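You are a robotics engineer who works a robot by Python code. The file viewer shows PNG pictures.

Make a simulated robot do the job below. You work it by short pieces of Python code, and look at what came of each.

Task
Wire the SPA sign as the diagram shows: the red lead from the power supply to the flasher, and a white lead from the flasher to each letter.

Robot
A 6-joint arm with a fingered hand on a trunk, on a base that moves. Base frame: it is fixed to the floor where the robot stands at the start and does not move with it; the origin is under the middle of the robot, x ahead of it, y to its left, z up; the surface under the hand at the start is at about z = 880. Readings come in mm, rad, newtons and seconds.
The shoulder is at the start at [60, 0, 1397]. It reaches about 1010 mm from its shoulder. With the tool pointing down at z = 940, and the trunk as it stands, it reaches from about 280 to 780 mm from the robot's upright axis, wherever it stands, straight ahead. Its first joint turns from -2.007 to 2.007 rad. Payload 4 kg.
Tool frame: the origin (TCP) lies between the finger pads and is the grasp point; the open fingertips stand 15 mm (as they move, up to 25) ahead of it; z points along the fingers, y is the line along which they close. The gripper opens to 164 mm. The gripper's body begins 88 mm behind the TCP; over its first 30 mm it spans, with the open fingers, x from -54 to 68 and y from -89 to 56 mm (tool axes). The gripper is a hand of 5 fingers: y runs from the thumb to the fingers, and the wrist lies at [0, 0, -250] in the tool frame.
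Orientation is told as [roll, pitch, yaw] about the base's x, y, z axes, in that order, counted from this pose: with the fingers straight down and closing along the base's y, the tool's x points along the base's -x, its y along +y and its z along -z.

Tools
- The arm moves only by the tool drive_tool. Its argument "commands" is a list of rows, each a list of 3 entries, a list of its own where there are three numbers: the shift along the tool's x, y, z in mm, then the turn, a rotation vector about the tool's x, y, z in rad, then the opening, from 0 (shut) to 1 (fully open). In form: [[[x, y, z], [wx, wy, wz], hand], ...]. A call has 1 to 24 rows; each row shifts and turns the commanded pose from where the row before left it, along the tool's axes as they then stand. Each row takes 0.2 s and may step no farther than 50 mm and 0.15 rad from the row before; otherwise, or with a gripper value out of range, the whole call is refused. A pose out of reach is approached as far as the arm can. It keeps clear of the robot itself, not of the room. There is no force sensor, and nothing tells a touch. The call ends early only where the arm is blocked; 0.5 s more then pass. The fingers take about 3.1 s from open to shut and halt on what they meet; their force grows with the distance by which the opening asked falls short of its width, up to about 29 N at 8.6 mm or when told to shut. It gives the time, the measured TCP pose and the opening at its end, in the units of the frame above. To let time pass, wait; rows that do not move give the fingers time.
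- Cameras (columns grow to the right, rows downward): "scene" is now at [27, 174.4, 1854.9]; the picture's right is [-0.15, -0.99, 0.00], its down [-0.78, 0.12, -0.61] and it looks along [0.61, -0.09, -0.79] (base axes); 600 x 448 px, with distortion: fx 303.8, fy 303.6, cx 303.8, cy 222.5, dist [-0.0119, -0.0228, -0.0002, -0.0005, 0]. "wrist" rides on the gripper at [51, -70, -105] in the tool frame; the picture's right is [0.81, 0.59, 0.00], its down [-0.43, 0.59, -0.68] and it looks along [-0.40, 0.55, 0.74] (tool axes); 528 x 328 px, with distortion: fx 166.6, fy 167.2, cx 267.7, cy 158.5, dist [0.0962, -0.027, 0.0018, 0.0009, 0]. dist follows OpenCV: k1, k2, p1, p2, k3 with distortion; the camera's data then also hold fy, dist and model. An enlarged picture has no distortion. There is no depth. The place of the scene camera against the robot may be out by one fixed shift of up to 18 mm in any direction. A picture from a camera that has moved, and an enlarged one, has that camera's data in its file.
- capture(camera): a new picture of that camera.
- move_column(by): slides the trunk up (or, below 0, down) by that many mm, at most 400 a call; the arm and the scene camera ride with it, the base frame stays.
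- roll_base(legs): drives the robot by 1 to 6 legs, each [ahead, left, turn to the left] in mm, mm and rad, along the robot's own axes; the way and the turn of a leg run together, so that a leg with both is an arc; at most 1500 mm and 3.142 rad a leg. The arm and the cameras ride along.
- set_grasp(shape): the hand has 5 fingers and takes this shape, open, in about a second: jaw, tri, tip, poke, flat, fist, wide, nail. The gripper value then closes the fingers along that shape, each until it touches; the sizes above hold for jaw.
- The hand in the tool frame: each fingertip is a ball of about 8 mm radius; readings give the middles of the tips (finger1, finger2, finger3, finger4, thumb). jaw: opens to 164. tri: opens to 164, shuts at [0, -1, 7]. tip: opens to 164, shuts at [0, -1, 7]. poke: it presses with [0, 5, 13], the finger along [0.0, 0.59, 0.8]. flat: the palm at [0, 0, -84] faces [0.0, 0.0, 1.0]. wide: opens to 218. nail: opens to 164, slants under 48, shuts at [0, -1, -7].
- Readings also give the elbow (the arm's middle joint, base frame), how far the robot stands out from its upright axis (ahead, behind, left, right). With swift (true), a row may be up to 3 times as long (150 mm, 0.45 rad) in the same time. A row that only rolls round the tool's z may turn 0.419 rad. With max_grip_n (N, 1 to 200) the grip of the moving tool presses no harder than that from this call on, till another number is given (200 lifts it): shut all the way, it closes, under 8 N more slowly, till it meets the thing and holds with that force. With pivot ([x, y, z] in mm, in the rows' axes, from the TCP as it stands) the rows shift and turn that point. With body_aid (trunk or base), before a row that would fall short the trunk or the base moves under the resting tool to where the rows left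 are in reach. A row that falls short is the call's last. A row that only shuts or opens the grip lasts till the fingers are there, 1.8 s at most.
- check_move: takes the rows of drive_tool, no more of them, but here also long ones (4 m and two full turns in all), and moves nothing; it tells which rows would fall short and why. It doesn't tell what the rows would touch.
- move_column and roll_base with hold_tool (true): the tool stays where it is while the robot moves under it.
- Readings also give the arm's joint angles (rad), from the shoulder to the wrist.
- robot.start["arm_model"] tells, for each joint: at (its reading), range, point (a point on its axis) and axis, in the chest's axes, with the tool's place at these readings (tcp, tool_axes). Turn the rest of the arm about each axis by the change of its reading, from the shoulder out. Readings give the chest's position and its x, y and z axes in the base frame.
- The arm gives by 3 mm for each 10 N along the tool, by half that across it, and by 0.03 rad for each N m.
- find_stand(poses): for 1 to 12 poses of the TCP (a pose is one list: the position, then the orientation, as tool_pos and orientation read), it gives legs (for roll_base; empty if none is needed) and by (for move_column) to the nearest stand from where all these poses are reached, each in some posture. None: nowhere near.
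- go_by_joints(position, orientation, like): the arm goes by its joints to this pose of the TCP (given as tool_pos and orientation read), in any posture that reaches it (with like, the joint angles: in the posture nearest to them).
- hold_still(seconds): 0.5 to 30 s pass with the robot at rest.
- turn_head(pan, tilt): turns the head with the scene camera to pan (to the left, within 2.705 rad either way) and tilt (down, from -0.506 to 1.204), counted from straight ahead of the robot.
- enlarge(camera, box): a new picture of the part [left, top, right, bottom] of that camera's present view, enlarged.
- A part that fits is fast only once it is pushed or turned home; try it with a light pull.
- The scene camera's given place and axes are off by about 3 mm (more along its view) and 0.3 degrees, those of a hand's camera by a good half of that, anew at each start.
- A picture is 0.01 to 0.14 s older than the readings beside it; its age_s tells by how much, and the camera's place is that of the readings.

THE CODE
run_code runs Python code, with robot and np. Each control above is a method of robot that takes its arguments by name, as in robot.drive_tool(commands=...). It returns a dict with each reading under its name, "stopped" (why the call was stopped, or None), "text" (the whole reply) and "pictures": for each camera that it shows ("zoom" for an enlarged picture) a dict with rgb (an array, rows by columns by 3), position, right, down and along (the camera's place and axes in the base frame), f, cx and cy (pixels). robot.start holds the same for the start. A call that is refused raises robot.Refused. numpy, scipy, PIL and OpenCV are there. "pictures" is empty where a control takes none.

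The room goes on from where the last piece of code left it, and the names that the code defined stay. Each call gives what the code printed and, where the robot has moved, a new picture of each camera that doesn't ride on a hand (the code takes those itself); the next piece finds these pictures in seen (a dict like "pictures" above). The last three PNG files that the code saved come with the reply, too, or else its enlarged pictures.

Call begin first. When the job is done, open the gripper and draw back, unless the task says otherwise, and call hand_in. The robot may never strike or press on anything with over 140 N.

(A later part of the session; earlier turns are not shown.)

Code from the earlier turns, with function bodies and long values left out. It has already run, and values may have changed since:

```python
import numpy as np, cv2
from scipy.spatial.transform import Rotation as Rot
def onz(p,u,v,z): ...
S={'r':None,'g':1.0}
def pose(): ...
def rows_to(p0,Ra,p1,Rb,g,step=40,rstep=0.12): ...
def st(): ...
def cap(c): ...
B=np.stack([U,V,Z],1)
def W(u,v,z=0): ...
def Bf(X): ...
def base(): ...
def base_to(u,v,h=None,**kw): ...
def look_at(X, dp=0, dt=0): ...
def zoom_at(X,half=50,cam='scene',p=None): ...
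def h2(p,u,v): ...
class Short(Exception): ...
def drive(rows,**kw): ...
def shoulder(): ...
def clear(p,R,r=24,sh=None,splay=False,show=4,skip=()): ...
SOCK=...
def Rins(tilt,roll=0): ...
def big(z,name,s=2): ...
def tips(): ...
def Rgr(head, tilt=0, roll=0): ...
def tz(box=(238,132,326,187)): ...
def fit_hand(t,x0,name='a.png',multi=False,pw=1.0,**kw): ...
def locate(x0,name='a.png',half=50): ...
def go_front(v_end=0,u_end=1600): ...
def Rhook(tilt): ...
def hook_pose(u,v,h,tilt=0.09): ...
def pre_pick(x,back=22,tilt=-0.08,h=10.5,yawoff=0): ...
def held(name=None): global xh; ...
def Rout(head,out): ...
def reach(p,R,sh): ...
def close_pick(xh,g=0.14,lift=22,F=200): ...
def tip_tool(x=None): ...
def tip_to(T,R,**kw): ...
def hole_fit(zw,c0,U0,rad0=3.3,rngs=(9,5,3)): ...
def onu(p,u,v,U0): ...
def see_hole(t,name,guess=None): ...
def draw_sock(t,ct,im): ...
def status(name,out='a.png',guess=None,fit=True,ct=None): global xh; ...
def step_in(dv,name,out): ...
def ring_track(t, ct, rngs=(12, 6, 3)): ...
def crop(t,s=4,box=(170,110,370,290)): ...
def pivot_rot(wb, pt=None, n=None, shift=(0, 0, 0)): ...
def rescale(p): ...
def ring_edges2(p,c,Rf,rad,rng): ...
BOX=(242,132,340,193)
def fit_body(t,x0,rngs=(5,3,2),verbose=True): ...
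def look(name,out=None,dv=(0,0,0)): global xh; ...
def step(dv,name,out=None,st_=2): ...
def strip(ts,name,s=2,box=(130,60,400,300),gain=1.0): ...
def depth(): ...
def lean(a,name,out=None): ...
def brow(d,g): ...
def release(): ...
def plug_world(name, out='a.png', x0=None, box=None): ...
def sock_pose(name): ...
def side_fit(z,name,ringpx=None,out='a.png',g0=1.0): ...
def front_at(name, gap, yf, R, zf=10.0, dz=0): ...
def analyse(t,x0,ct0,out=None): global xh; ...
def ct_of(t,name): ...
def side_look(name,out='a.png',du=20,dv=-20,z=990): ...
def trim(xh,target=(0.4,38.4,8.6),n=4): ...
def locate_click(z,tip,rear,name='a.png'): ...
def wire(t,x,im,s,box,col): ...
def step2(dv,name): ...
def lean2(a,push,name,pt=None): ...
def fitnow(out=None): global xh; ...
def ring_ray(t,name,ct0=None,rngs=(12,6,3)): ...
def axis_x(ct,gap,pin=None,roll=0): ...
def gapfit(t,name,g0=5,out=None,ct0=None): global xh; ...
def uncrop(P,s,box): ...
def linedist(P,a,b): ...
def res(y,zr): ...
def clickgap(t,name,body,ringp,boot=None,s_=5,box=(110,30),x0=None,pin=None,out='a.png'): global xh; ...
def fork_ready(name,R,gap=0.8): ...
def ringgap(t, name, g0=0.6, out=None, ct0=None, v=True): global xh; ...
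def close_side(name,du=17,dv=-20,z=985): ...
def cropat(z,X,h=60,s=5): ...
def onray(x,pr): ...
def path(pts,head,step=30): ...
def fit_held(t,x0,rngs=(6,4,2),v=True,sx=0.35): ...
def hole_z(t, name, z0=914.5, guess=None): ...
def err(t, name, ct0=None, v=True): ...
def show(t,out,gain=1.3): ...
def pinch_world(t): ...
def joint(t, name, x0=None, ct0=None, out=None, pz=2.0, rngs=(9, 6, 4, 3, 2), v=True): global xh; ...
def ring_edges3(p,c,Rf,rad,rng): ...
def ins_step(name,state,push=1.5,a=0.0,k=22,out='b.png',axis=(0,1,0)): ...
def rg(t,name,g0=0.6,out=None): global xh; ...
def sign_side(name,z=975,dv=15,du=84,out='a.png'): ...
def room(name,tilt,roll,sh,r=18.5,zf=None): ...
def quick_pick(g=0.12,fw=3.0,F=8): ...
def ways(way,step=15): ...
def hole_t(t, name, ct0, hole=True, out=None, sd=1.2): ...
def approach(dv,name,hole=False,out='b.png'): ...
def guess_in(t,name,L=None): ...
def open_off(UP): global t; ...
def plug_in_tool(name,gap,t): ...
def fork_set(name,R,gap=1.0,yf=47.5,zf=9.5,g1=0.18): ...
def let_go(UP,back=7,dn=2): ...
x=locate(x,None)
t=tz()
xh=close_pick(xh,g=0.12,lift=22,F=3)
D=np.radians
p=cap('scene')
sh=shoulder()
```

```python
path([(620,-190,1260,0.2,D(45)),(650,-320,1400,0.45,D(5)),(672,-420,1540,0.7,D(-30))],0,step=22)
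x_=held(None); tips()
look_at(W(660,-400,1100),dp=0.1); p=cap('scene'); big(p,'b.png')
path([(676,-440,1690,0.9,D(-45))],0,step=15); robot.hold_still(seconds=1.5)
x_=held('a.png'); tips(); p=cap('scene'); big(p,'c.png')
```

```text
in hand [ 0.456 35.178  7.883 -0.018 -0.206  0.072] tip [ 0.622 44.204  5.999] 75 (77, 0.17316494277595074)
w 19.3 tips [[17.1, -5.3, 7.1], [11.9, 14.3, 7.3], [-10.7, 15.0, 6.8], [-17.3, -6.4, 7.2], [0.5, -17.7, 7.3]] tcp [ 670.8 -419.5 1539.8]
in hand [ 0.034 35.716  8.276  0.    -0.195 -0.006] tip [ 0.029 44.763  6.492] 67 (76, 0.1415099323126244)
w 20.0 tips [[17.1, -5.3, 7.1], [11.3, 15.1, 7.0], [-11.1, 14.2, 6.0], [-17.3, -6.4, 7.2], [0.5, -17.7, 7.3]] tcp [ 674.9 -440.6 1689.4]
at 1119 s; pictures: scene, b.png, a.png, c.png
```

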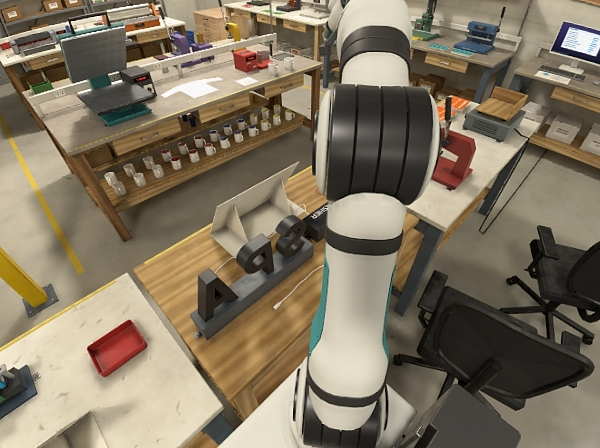

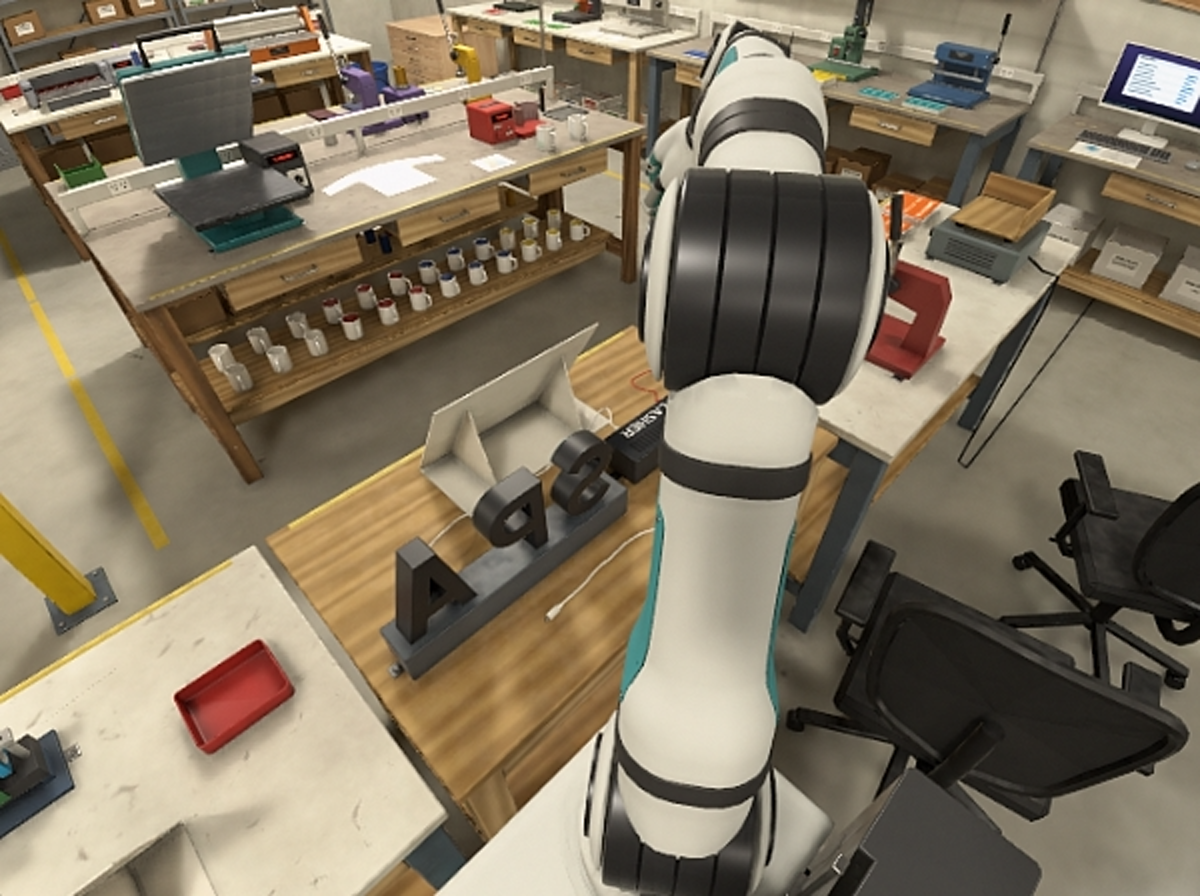

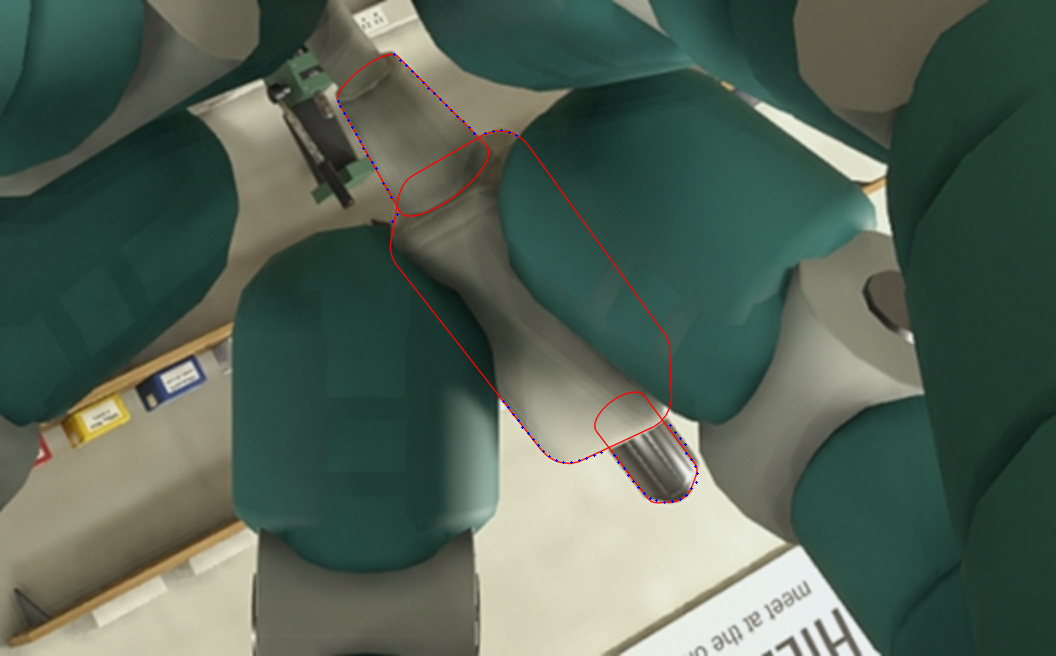

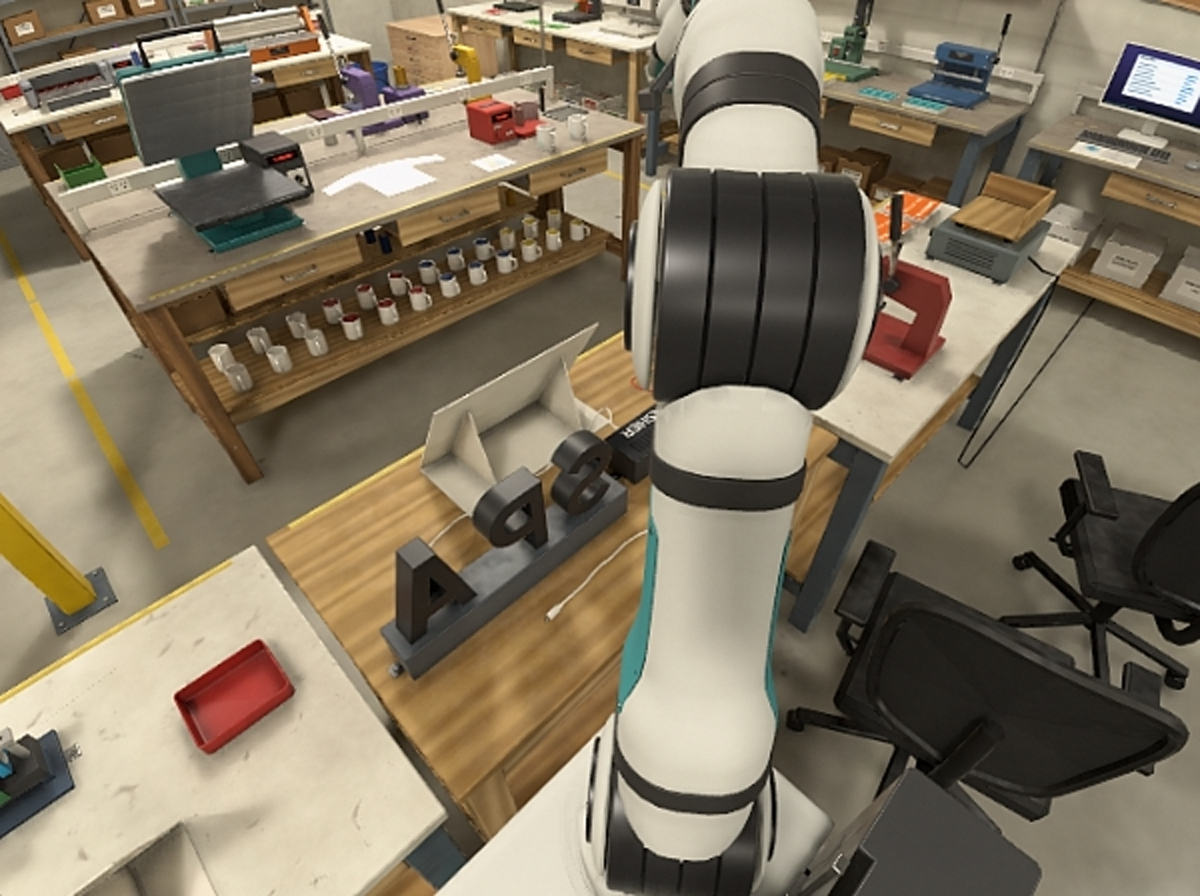

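```python
def chk(pts):
    p0,Ra=pose(); rows=[]
    for p,R in pts:
        rows+=rows_to(p0,Ra,W(*p),R,S['g'],200,0.5); p0,Ra=W(*p),R
        print(p,reach(p,R,shoulder_for(p,R)))
    print(robot.check_move(commands=rows[:24])['text'][:600],len(rows))
def shoulder_for(p,R):
    b=base(); wr=np.array(p)+(B.T@R)@np.array([0,0,-250.]); d=wr[:2]-b[:2]; d/=np.linalg.norm(d); return np.array([b[0]+58.5*d[0],b[1]+58.5*d[1],shoulder()[2]])
def run(pts,step=20,rstep=0.08):
    p0,Ra=pose(); rows=[]
    for p,R in pts:
        rows+=rows_to(p0,Ra,W(*p),R,S['g'],step,rstep); p0,Ra=W(*p),R
    r=drive(rows); e=np.linalg.norm(pose()[0]-p0)
    if e>6 or r.get('stopped'): raise Short(f'short {e:.1f} '+r['text'])
pts=[((650,-200,1690),Rgr(D(-45),0.9)),((645,50,1690),Rgr(D(-40),0.9)),((660,250,1690),Rgr(D(-25),0.9)),((820,260,1690),Rgr(D(-15),0.95)),((1010,300,1690),Rgr(D(-5),1.05)),((1020,470,1690),Rgr(D(5),1.1))]
chk(pts)
```

```text
(650, -200, 1690) (554, 'j6', 0.89)
(645, 50, 1690) (533, 'j6', 1.21)
(660, 250, 1690) (566, 'j6', 1.28)
(820, 260, 1690) (634, 'j6', 0.99)
(1010, 300, 1690) (747, 'j6', 0.93)
(1020, 470, 1690) ('far', 790)
would fall short: row 3, 4, 5, 6, 7, 9 (row 3: joint 2 at its end (1 is at the shoulder); short by 105.0 mm and 0.052 rad; no clear posture reaches the last pose from here; it does with the base 200.0 mm ahead and 0.0 to the left; with body_aid the robot looks for a place from which the rows are in reach)
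fingertips at the last pose, as now bent (base frame): [[837.0, 766.0, 1687.0], [847.0, 763.0, 1704.0], [855.0, 743.0, 1705.0], [850.0, 734.0, 1686.0], [838.0, 748.0, 1675.0]] 9
at 1122 s; pictures: scene
```

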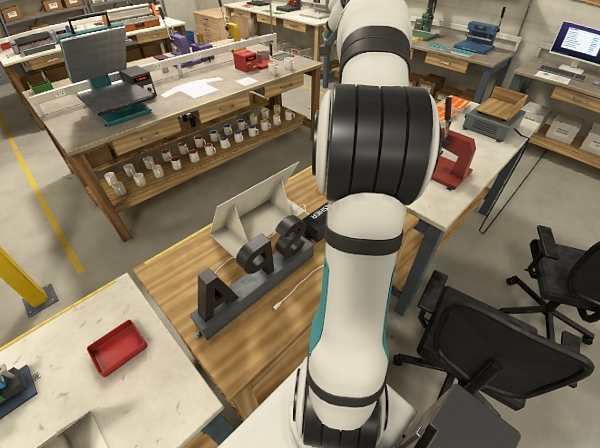

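```python
st()
run([((668,-370,1690),Rgr(D(-42),0.9))],step=12)
base_to(15,100,0,hold_tool=True); st()
pts=[((650,-200,1690),Rgr(D(-35),0.85)),((645,50,1690),Rgr(D(-30),0.8)),((660,250,1690),Rgr(D(-15),0.85))]
chk(pts)
```

```text
{'clock': 1115.9, 'tool_pos': [774.5, -223.0, 1689.4], 'orientation': [0.899, -0.005, -2.058], 'gripper_width': 20.0, 'joint angles': [0.881, 0.216, 0.0, 1.18, 0.101, 0.852, -0.129], 'robot x, y, heading': [120.5, 131.3, 0.295], 'trunk travel left (down, up)': [-929.0, 61.0], 'stands out': [556.0, 342.0, 308.0, 564.0]}
base [13.839 99.209 -0.003]
{'clock': 1128.5, 'tool_pos': [747.3, -158.5, 1690.0], 'orientation': [0.904, 0.01, -2.013], 'gripper_width': 20.6, 'joint angles': [0.648, 0.405, 0.0, 0.92, -0.08, 0.915, 0.112], 'robot x, y, heading': [-15.9, 98.9, 0.295], 'trunk travel left (down, up)': [-929.0, 61.0], 'stands out': [687.0, 327.0, 308.0, 505.0]}
(650, -200, 1690) (648, 'j6', 0.92)
(645, 50, 1690) (626, 'j6', 1.1)
(660, 250, 1690) (638, 'j6', 1.08)
every row is in reach
fingertips at the last pose, as now bent (base frame): [[558.0, 450.0, 1681.0], [570.0, 444.0, 1696.0], [572.0, 423.0, 1697.0], [559.0, 416.0, 1680.0], [550.0, 433.0, 1671.0]] 5
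at 1129 s; pictures: scene
```

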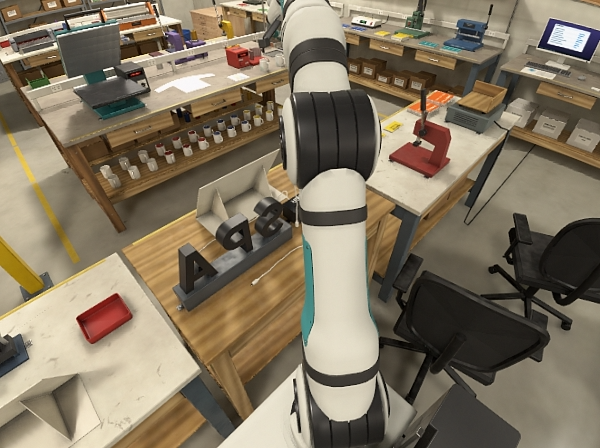

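```python
run(pts[:2],step=15); robot.hold_still(seconds=1.5); look_at(W(640,50,1250)); p=cap('scene'); big(p,'a.png'); x_=held(None); tips()
run(pts[2:],step=15); robot.hold_still(seconds=1.5); look_at(W(660,250,1250)); p=cap('scene'); big(p,'b.png'); x_=held(None); tips()
```

```text
in hand [ 7.07  23.241 -4.567  0.07   0.089  0.288] tip [ 6.431 32.404 -3.75 ] 45 (67, 0.43764995304553583)
w 19.8 tips [[17.1, -5.3, 7.1], [10.8, 14.8, 6.9], [-10.9, 15.6, 6.4], [-17.3, -6.4, 7.2], [0.5, -17.7, 7.3]] tcp [ 644.4   50.8 1689.6]
in hand [ 0.833 34.76   6.905  0.009 -0.164  0.106] tip [ 0.751 43.858  5.402] 71 (76, 0.20661718531290402)
w 19.9 tips [[17.1, -5.3, 7.1], [10.6, 14.0, 5.8], [-11.5, 14.8, 5.8], [-17.3, -6.4, 7.2], [0.5, -17.7, 7.3]] tcp [ 660.7  249.5 1689.9]
at 1152 s; pictures: scene, a.png, b.png
```

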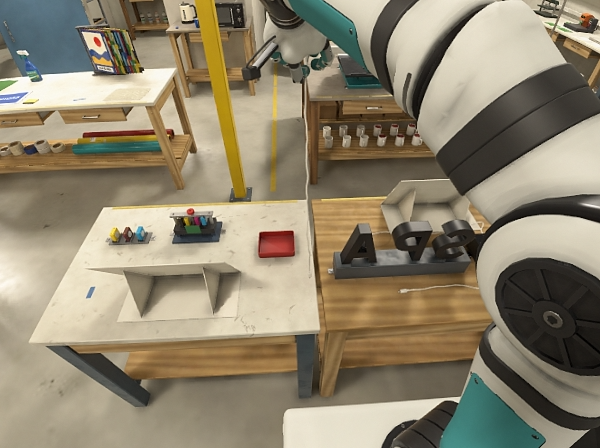

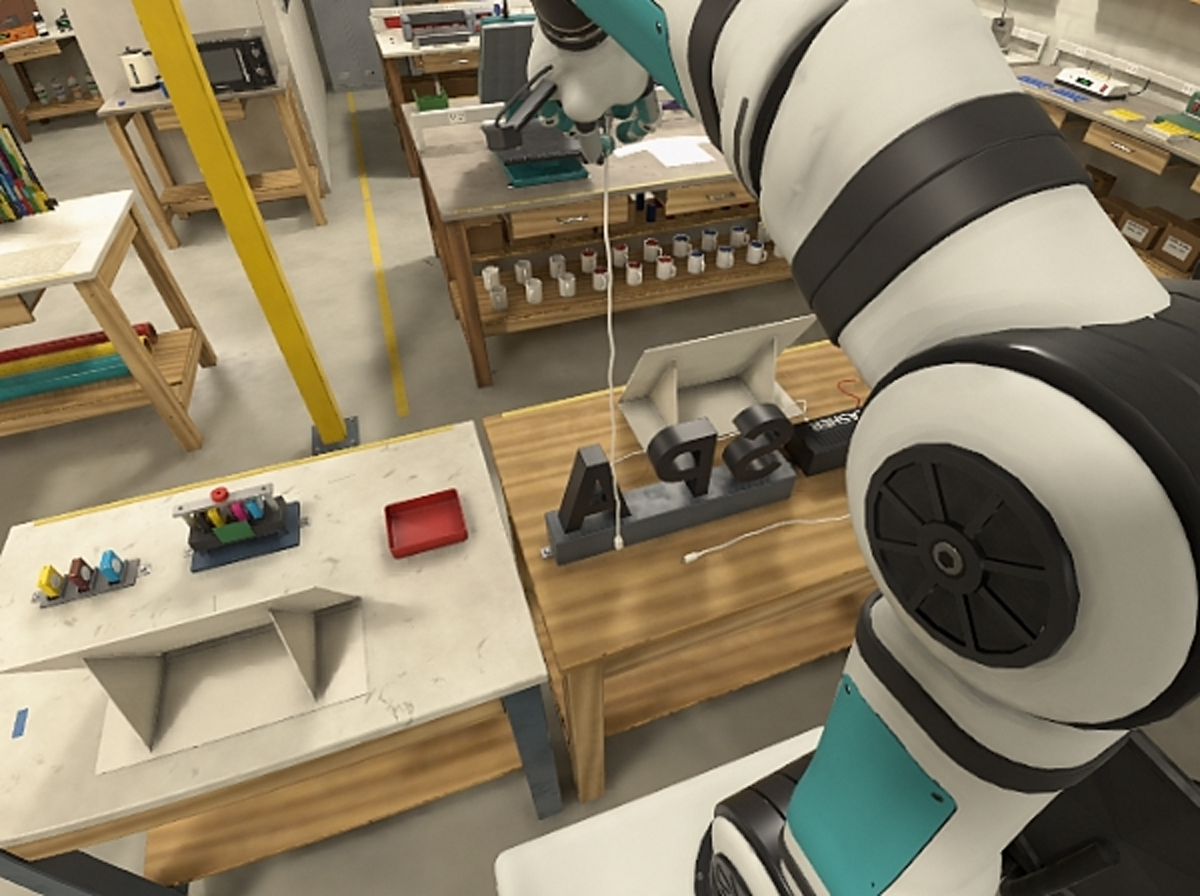

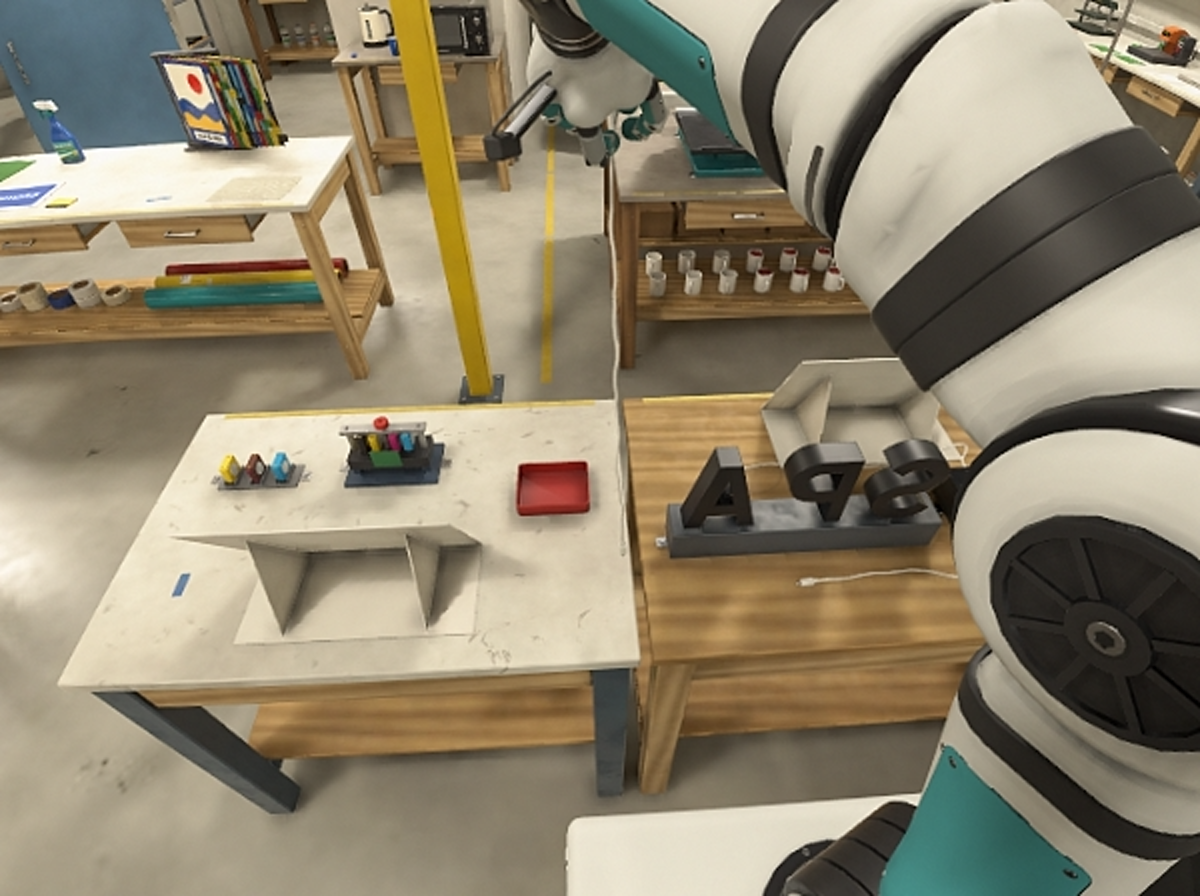

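```python
print('tail',onu(p,312,277.5,662))
base_to(120,130,0); base_to(168,230,0); print(Bf(pose()[0]))
pts=[((900,400,1690),Rgr(D(-5),0.95)),((1015,470,1690),Rgr(D(0),1.15))]
chk(pts); run(pts,step=15); robot.hold_still(seconds=2)
look_at(W(1015,470,1200)); p=cap('scene'); big(p,'b.png'); z=zoom_at(W(1015,470,930),50); big(z,'a.png'); x_=held(None); tips()
```

```text
tail [662.    215.021 964.753]
base [124.51  130.18   -0.003]
base [166.529 229.522  -0.001]
[ 807.752  380.612 1689.6  ]
(900, 400, 1690) (666, 'j6', 0.87)
(1015, 470, 1690) (722, 'j6', 0.7)
every row is in reach
fingertips at the last pose, as now bent (base frame): [[833.0, 765.0, 1683.0], [843.0, 762.0, 1702.0], [849.0, 741.0, 1702.0], [843.0, 732.0, 1682.0], [833.0, 747.0, 1671.0]] 2
in hand [ 0.836 34.658  7.017  0.014 -0.144 -0.003] tip [ 0.711 43.783  5.696] 69 (73, 0.19760068504175732)
w 19.7 tips [[17.1, -5.3, 7.1], [10.7, 14.8, 6.6], [-10.7, 15.0, 6.6], [-17.3, -6.4, 7.2], [0.5, -17.7, 7.3]] tcp [1017.9  469.5 1690.2]
at 1169 s; pictures: scene, b.png, a.png
```

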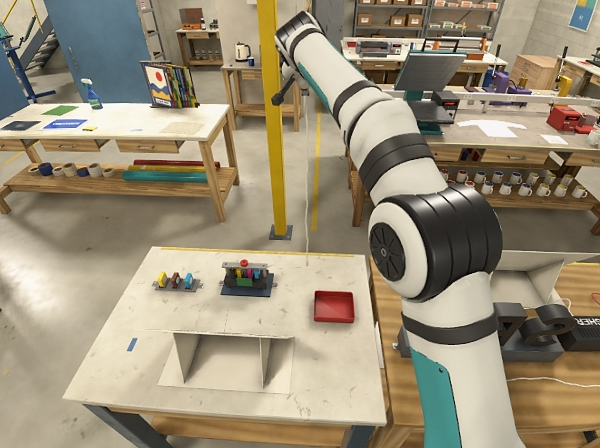

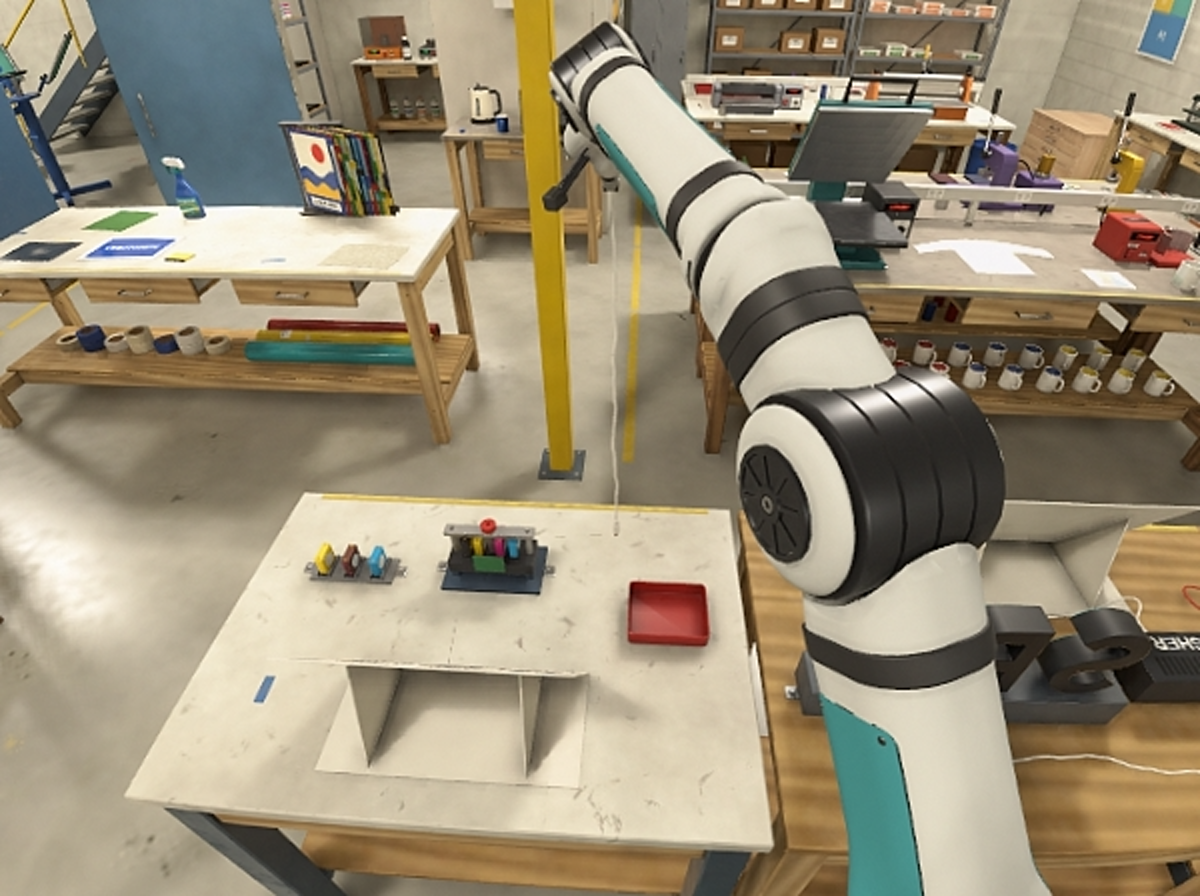

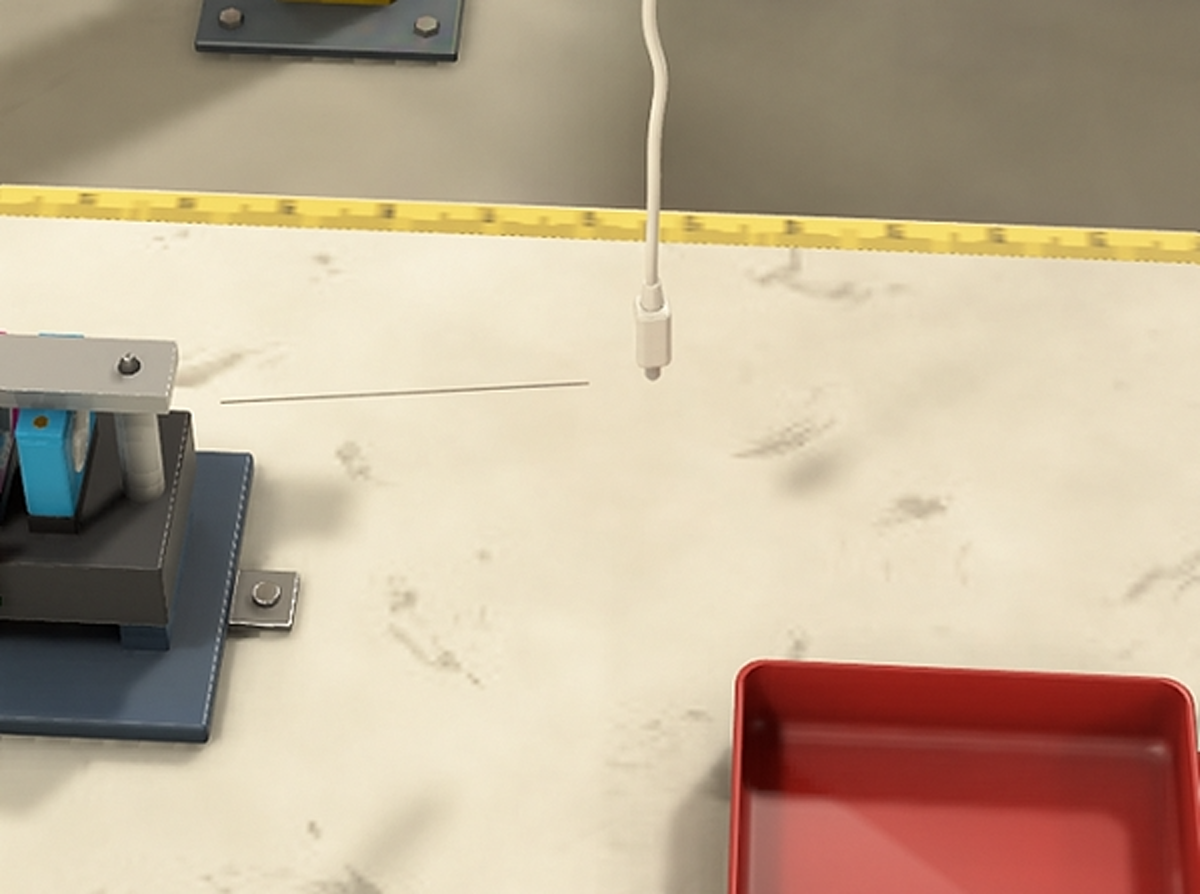

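```python
print('tail',onu(*h2(z,653,380),1022))
pts=[((1018,430,1690),Rgr(D(0),1.15)),((1018,420,1615),Rgr(D(-5),1.1)),((1018,360,1562),Rgr(D(-15),1.0)),((1015,230,1432),Rgr(D(-28),0.85)),((1005,115,1305),Rgr(D(-42),0.65))]
chk(pts); run(pts[:3],step=10); z=zoom_at(W(1018,400,900),50); big(z,'a.png')
run(pts[3:],step=15); x_=held(None); tips()
look_at(W(1000,250,950)); p=cap('scene'); big(p,'b.png')
```

```text
tail [1022.     452.515  958.609]
(1018, 430, 1690) (713, 'j6', 0.65)
(1018, 420, 1615) (688, 'j6', 0.61)
(1018, 360, 1562) (683, 'j6', 0.71)
(1015, 230, 1432) (660, 'j6', 0.69)
(1005, 115, 1305) (676, 'j6', 0.76)
every row is in reach
fingertips at the last pose, as now bent (base frame): [[934.0, 421.0, 1296.0], [946.0, 409.0, 1308.0], [936.0, 389.0, 1308.0], [919.0, 391.0, 1295.0], [917.0, 410.0, 1288.0]] 5
in hand [ 0.775 34.833  6.963  0.008 -0.188  0.101] tip [ 0.7   43.891  5.237] 67 (72, 0.20851693821750475)
w 19.6 tips [[17.1, -5.3, 7.1], [10.7, 14.8, 6.6], [-10.3, 14.2, 7.3], [-17.3, -6.4, 7.2], [0.5, -17.7, 7.3]] tcp [1005.4  114.1 1306.6]
at 1184 s; pictures: scene, a.png, b.png
```

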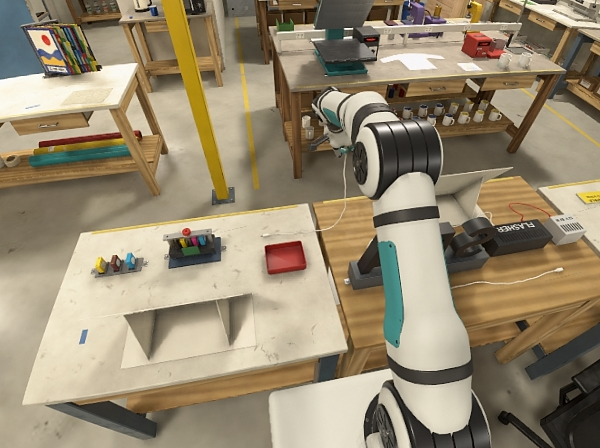

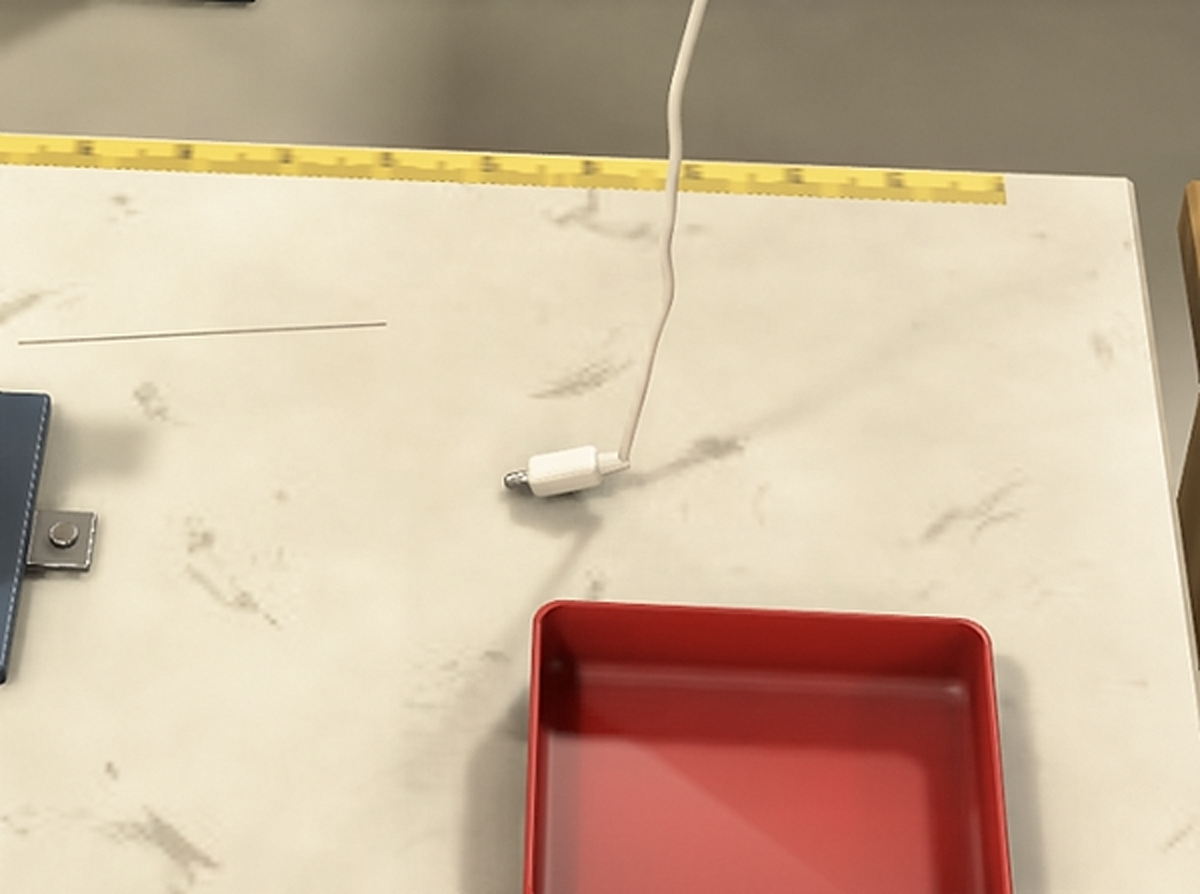

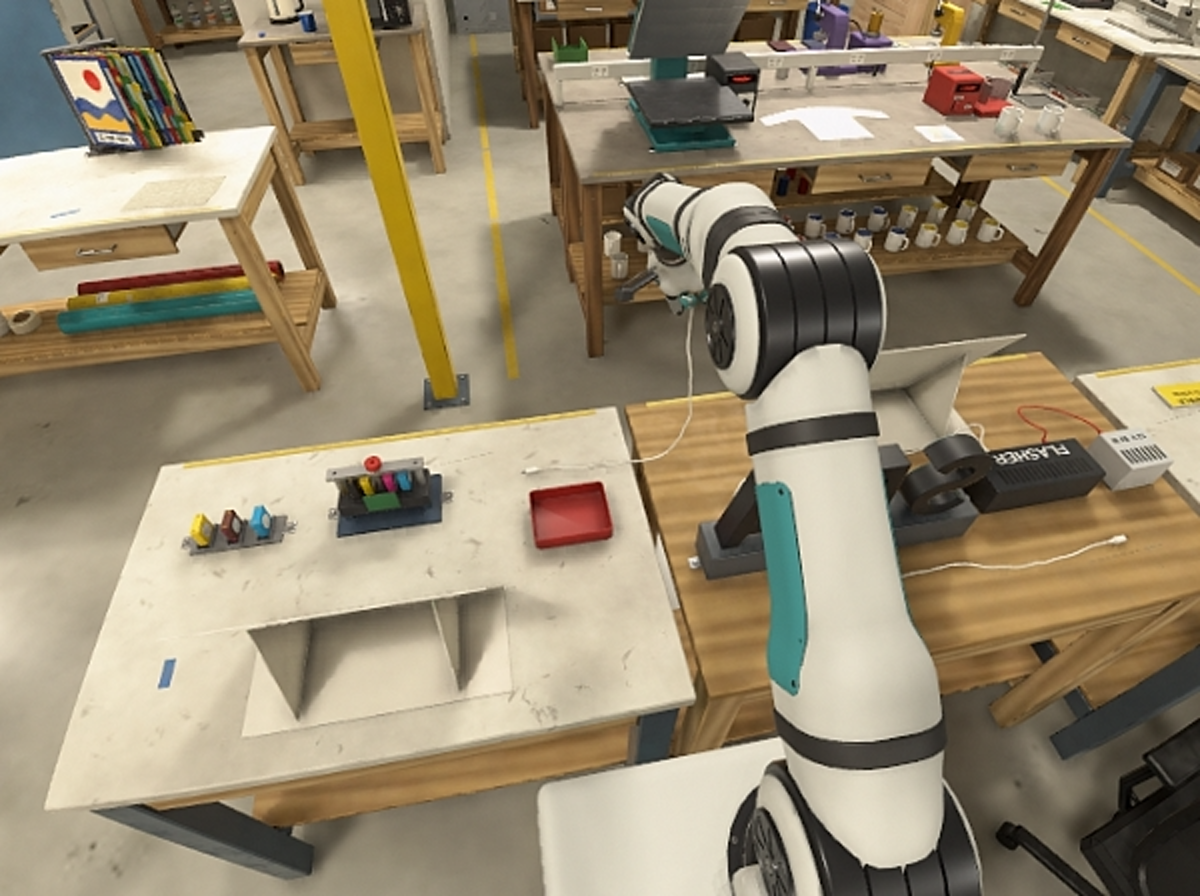

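```python
base_to(170,80,0,hold_tool=True); st()
pts=[((975,20,1200),B@Rot.from_euler('y',-0.25).as_matrix()@B.T@Rgr(D(-75),0.25)),((925,-30,1110),B@Rot.from_euler('y',-0.08).as_matrix()@B.T@Rgr(D(-115),0.1)),((880,-85,1040),Rgr(D(-150),0.05)),((868,-125,990),Rgr(D(-178),0.08)),((862,-130,950),Rins(0.15))]
chk(pts)
for p_,R_ in pts: print(clear(p_,R_,20,shoulder_for(p_,R_),show=3))
print(room('P',0.22,0,shoulder_for(*pts[-1])))
```

```text
base [166.441  81.42   -0.004]
{'clock': 1187.5, 'tool_pos': [927.8, 404.8, 1306.1], 'orientation': [0.65, 0.001, -2.01], 'gripper_width': 20.1, 'joint angles': [-0.202, 0.813, 0.0, 1.122, -0.67, 0.899, 1.281], 'robot x, y, heading': [135.2, 126.7, 0.294], 'trunk travel left (down, up)': [-929.0, 61.0], 'stands out': [879.0, 337.0, 314.0, 308.0]}
(975, 20, 1200) (675, 'j6', 0.79)
(925, -30, 1110) (697, 'j6', 0.99)
(880, -85, 1040) (692, 'j6', 0.96)
(868, -125, 990) (710, 'j6', 0.98)
(862, -130, 950) (733, 'j6', 1.09)
every row is in reach
fingertips at the last pose, as now bent (base frame): [[872.0, 114.0, 942.0], [852.0, 116.0, 946.0], [845.0, 135.0, 946.0], [863.0, 147.0, 942.0], [879.0, 134.0, 940.0]] 8
[('card', 'f3', 139.6), ('letters', 'f4', 161.0), ('sign', 'f4', 279.3)]
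[('card', 'f2', 66.5), ('letters', 'f3', 96.0), ('sign', 'f3', 186.3)]
[('card', 'cam', 32.2), ('letters', 'f3', 43.8), ('sign', 'f3', 102.4)]
[('card', 'cam', 15.2), ('letters', 'f3', 41.5), ('sign', 'f3', 63.2)]
[('card', 'wrist', 36.7), ('letters', 'f2', 39.5), ('sign', 'f2', 41.6)]
(35.5, [('table', 'th', 20.2), ('card', 'wrist', 27.2), ('foot', 'th', 51.3)])
at 1188 s; pictures: scene
```

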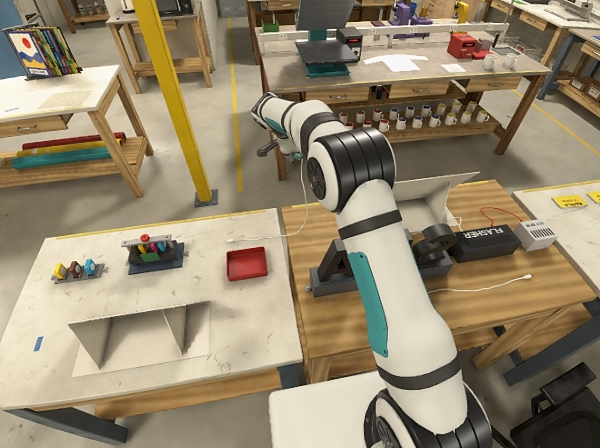

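```python
pts=[((975,20,1200),B@Rot.from_euler('y',-0.25).as_matrix()@B.T@Rgr(D(-75),0.25)),((925,-20,1110),B@Rot.from_euler('y',-0.08).as_matrix()@B.T@Rgr(D(-115),0.1)),((882,-55,1040),Rgr(D(-150),0.05)),((866,-75,985),Rgr(D(-165),0.08)),((860,-130,955),Rins(0.15))]
chk(pts)
for p_,R_ in pts: print(clear(p_,R_,20,shoulder_for(p_,R_),show=3))
run(pts[:3],step=15); x_=held(None); tips(); p=cap('scene'); big(p,'c.png')
run(pts[3:],step=10); st(); t=tz(BOX); xh=fit_held(t,x_); w=cap('wrist'); big(w,'a.png'); big(t,'b.png')
```

```text
(975, 20, 1200) (675, 'j6', 0.79)
(925, -20, 1110) (696, 'j6', 0.99)
(882, -55, 1040) (688, 'j6', 0.94)
(866, -75, 985) (696, 'j6', 0.92)
(860, -130, 955) (730, 'j6', 1.08)
every row is in reach
fingertips at the last pose, as now bent (base frame): [[870.0, 114.0, 947.0], [850.0, 115.0, 951.0], [843.0, 135.0, 951.0], [861.0, 147.0, 947.0], [877.0, 134.0, 945.0]] 8
[('card', 'f3', 139.6), ('letters', 'f4', 161.0), ('sign', 'f4', 279.3)]
[('card', 'f2', 75.3), ('letters', 'f3', 96.0), ('sign', 'f3', 186.3)]
[('letters', 'f3', 45.8), ('card', 'cam', 62.1), ('sign', 'f3', 103.7)]
[('card', 'cam', 28.6), ('letters', 'f3', 34.2), ('sign', 'f3', 55.7)]
[('letters', 'f2', 37.5), ('card', 'cam', 38.0), ('sign', 'f2', 40.9)]
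in hand [ 0.701 34.679  6.998  0.006 -0.188 -0.045] tip [ 0.65  43.737  5.272] 64 (68, 0.05845144794363148)
w 19.7 tips [[17.1, -5.3, 7.1], [11.3, 14.6, 7.7], [-11.0, 14.3, 6.8], [-17.3, -6.4, 7.2], [0.5, -17.7, 7.3]] tcp [ 881.8  -55.4 1040.3]
{'clock': 1197.7, 'tool_pos': [860.6, 129.3, 953.4], 'orientation': [0.151, -0.003, 1.867], 'gripper_width': 19.8, 'joint angles': [0.304, 1.414, 0.0, 0.812, -0.045, 1.059, 2.862], 'robot x, y, heading': [135.2, 126.7, 0.294], 'trunk travel left (down, up)': [-929.0, 61.0], 'stands out': [807.0, 337.0, 314.0, 308.0]}
held [ 0.724 34.955  6.902 -0.008 -0.201 -0.025] tip [ 0.798 43.991  5.062] (62, 0.17624860263454187)
at 1198 s; pictures: scene, c.png, a.png, b.png
```

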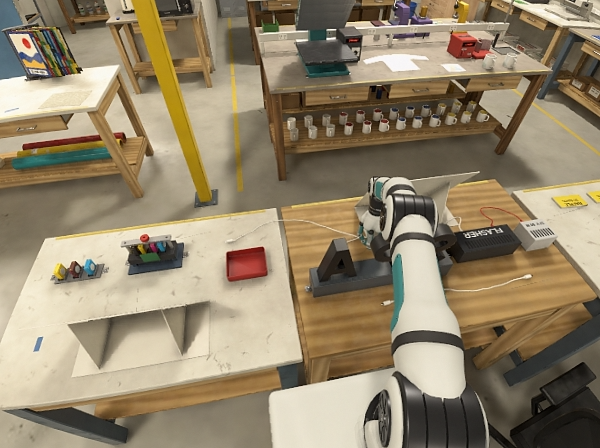

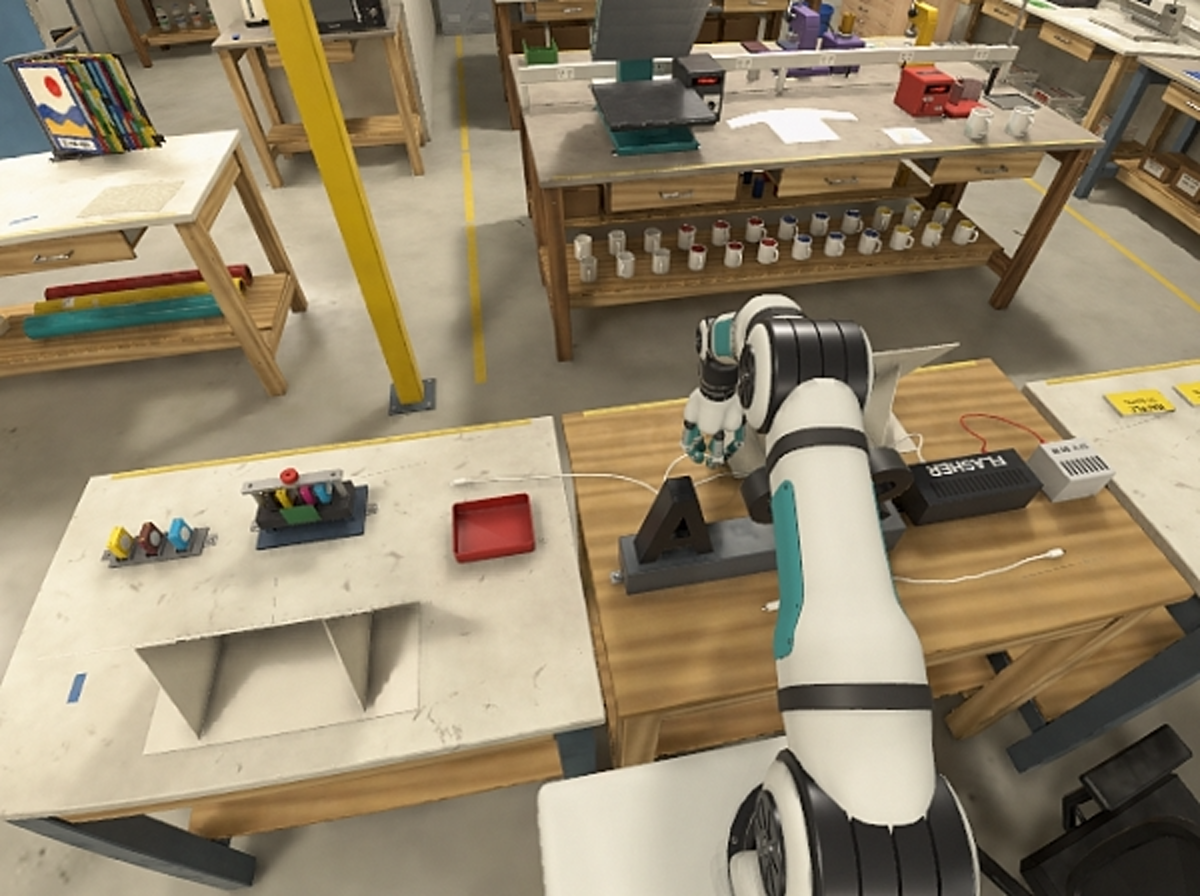

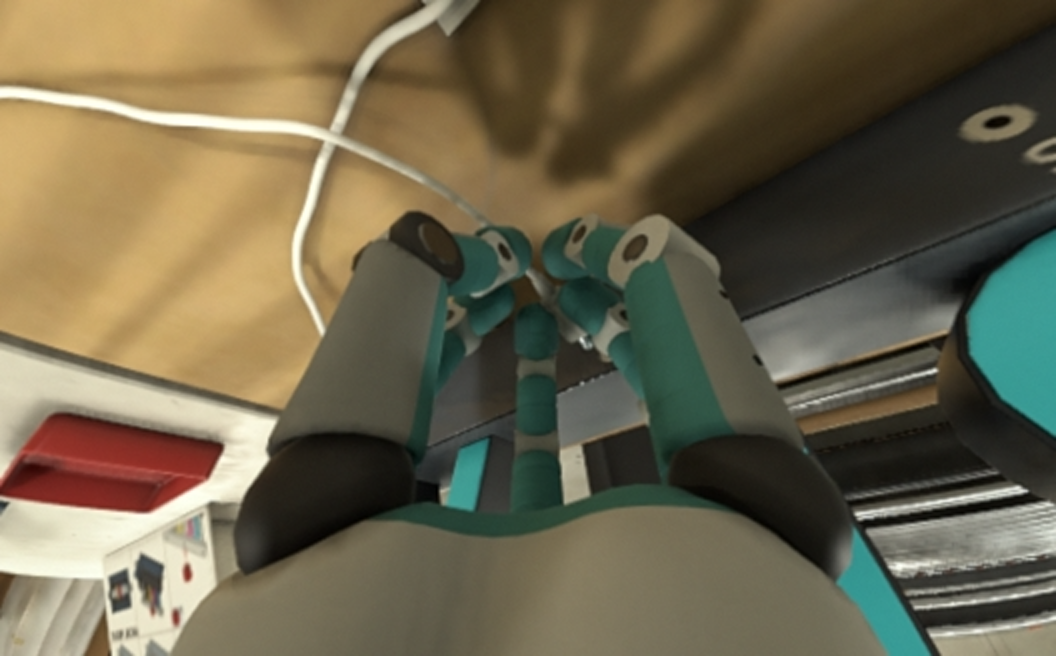

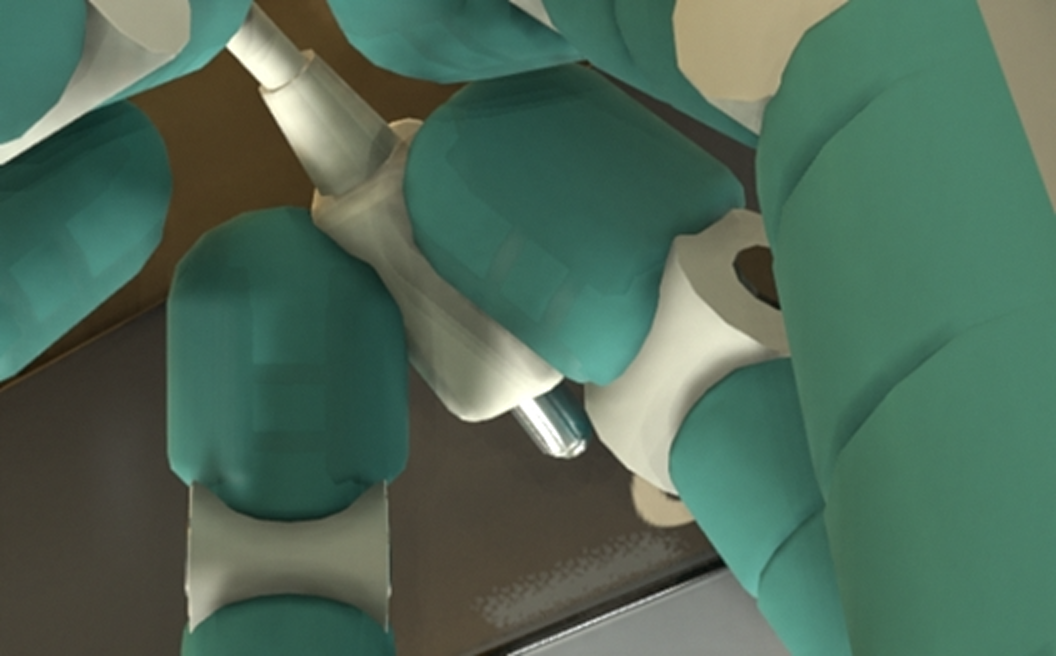

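```python
zS=zoom_at(W(*SOCK['S']),30,'wrist',w); y,n,e=hole_fit(zS,np.array(SOCK['S']),784.3,rngs=(25,15,9,5,3)); print('S',y,n,e, onu(*h2(w,997,121),784.3), Bf(onz(*h2(w,997,121),914.8)))
RO=0; UP=np.array([0,0,1.]); SD=np.array([0,1.,0]); S['roll']=0; name='P'; ts=[]
R=Rins(0.22); c=np.array(SOCK[name]); T=c+[13,0,0]; print(clear(Bf(W(*T)-R@tip_tool()),R,19,shoulder()))
tip_to(T,R,step=6,rstep=0.04); t=tz(BOX); ts.append(t); xh=fit_held(t,xh); S['ct']=ct_of(t,name); show(t,'b.png'); big(t,'a.png'); st()
```

```text
S [-301.031  912.921    3.297] 72 0.28221840927376385 [ 784.3   -301.427  911.893] [ 787.754 -298.799  914.8  ]
[('table', 'th', 10.7), ('sign', 'f2', 15.9), ('letters', 'f2', 22.5), ('card', 'wrist', 22.5)]
held [ 0.815 34.935  6.874 -0.01  -0.198  0.004] tip [ 0.902 43.976  5.061] (70, 0.256325467166616)
{'clock': 1199.5, 'tool_pos': [843.6, 122.6, 911.3], 'orientation': [0.217, -0.001, 1.869], 'gripper_width': 19.7, 'joint angles': [0.305, 1.534, 0.0, 0.7, -0.072, 1.114, 2.873], 'robot x, y, heading': [135.2, 126.7, 0.294], 'trunk travel left (down, up)': [-929.0, 61.0], 'stands out': [795.0, 337.0, 314.0, 308.0]}
at 1200 s; pictures: scene, b.png, a.png
```

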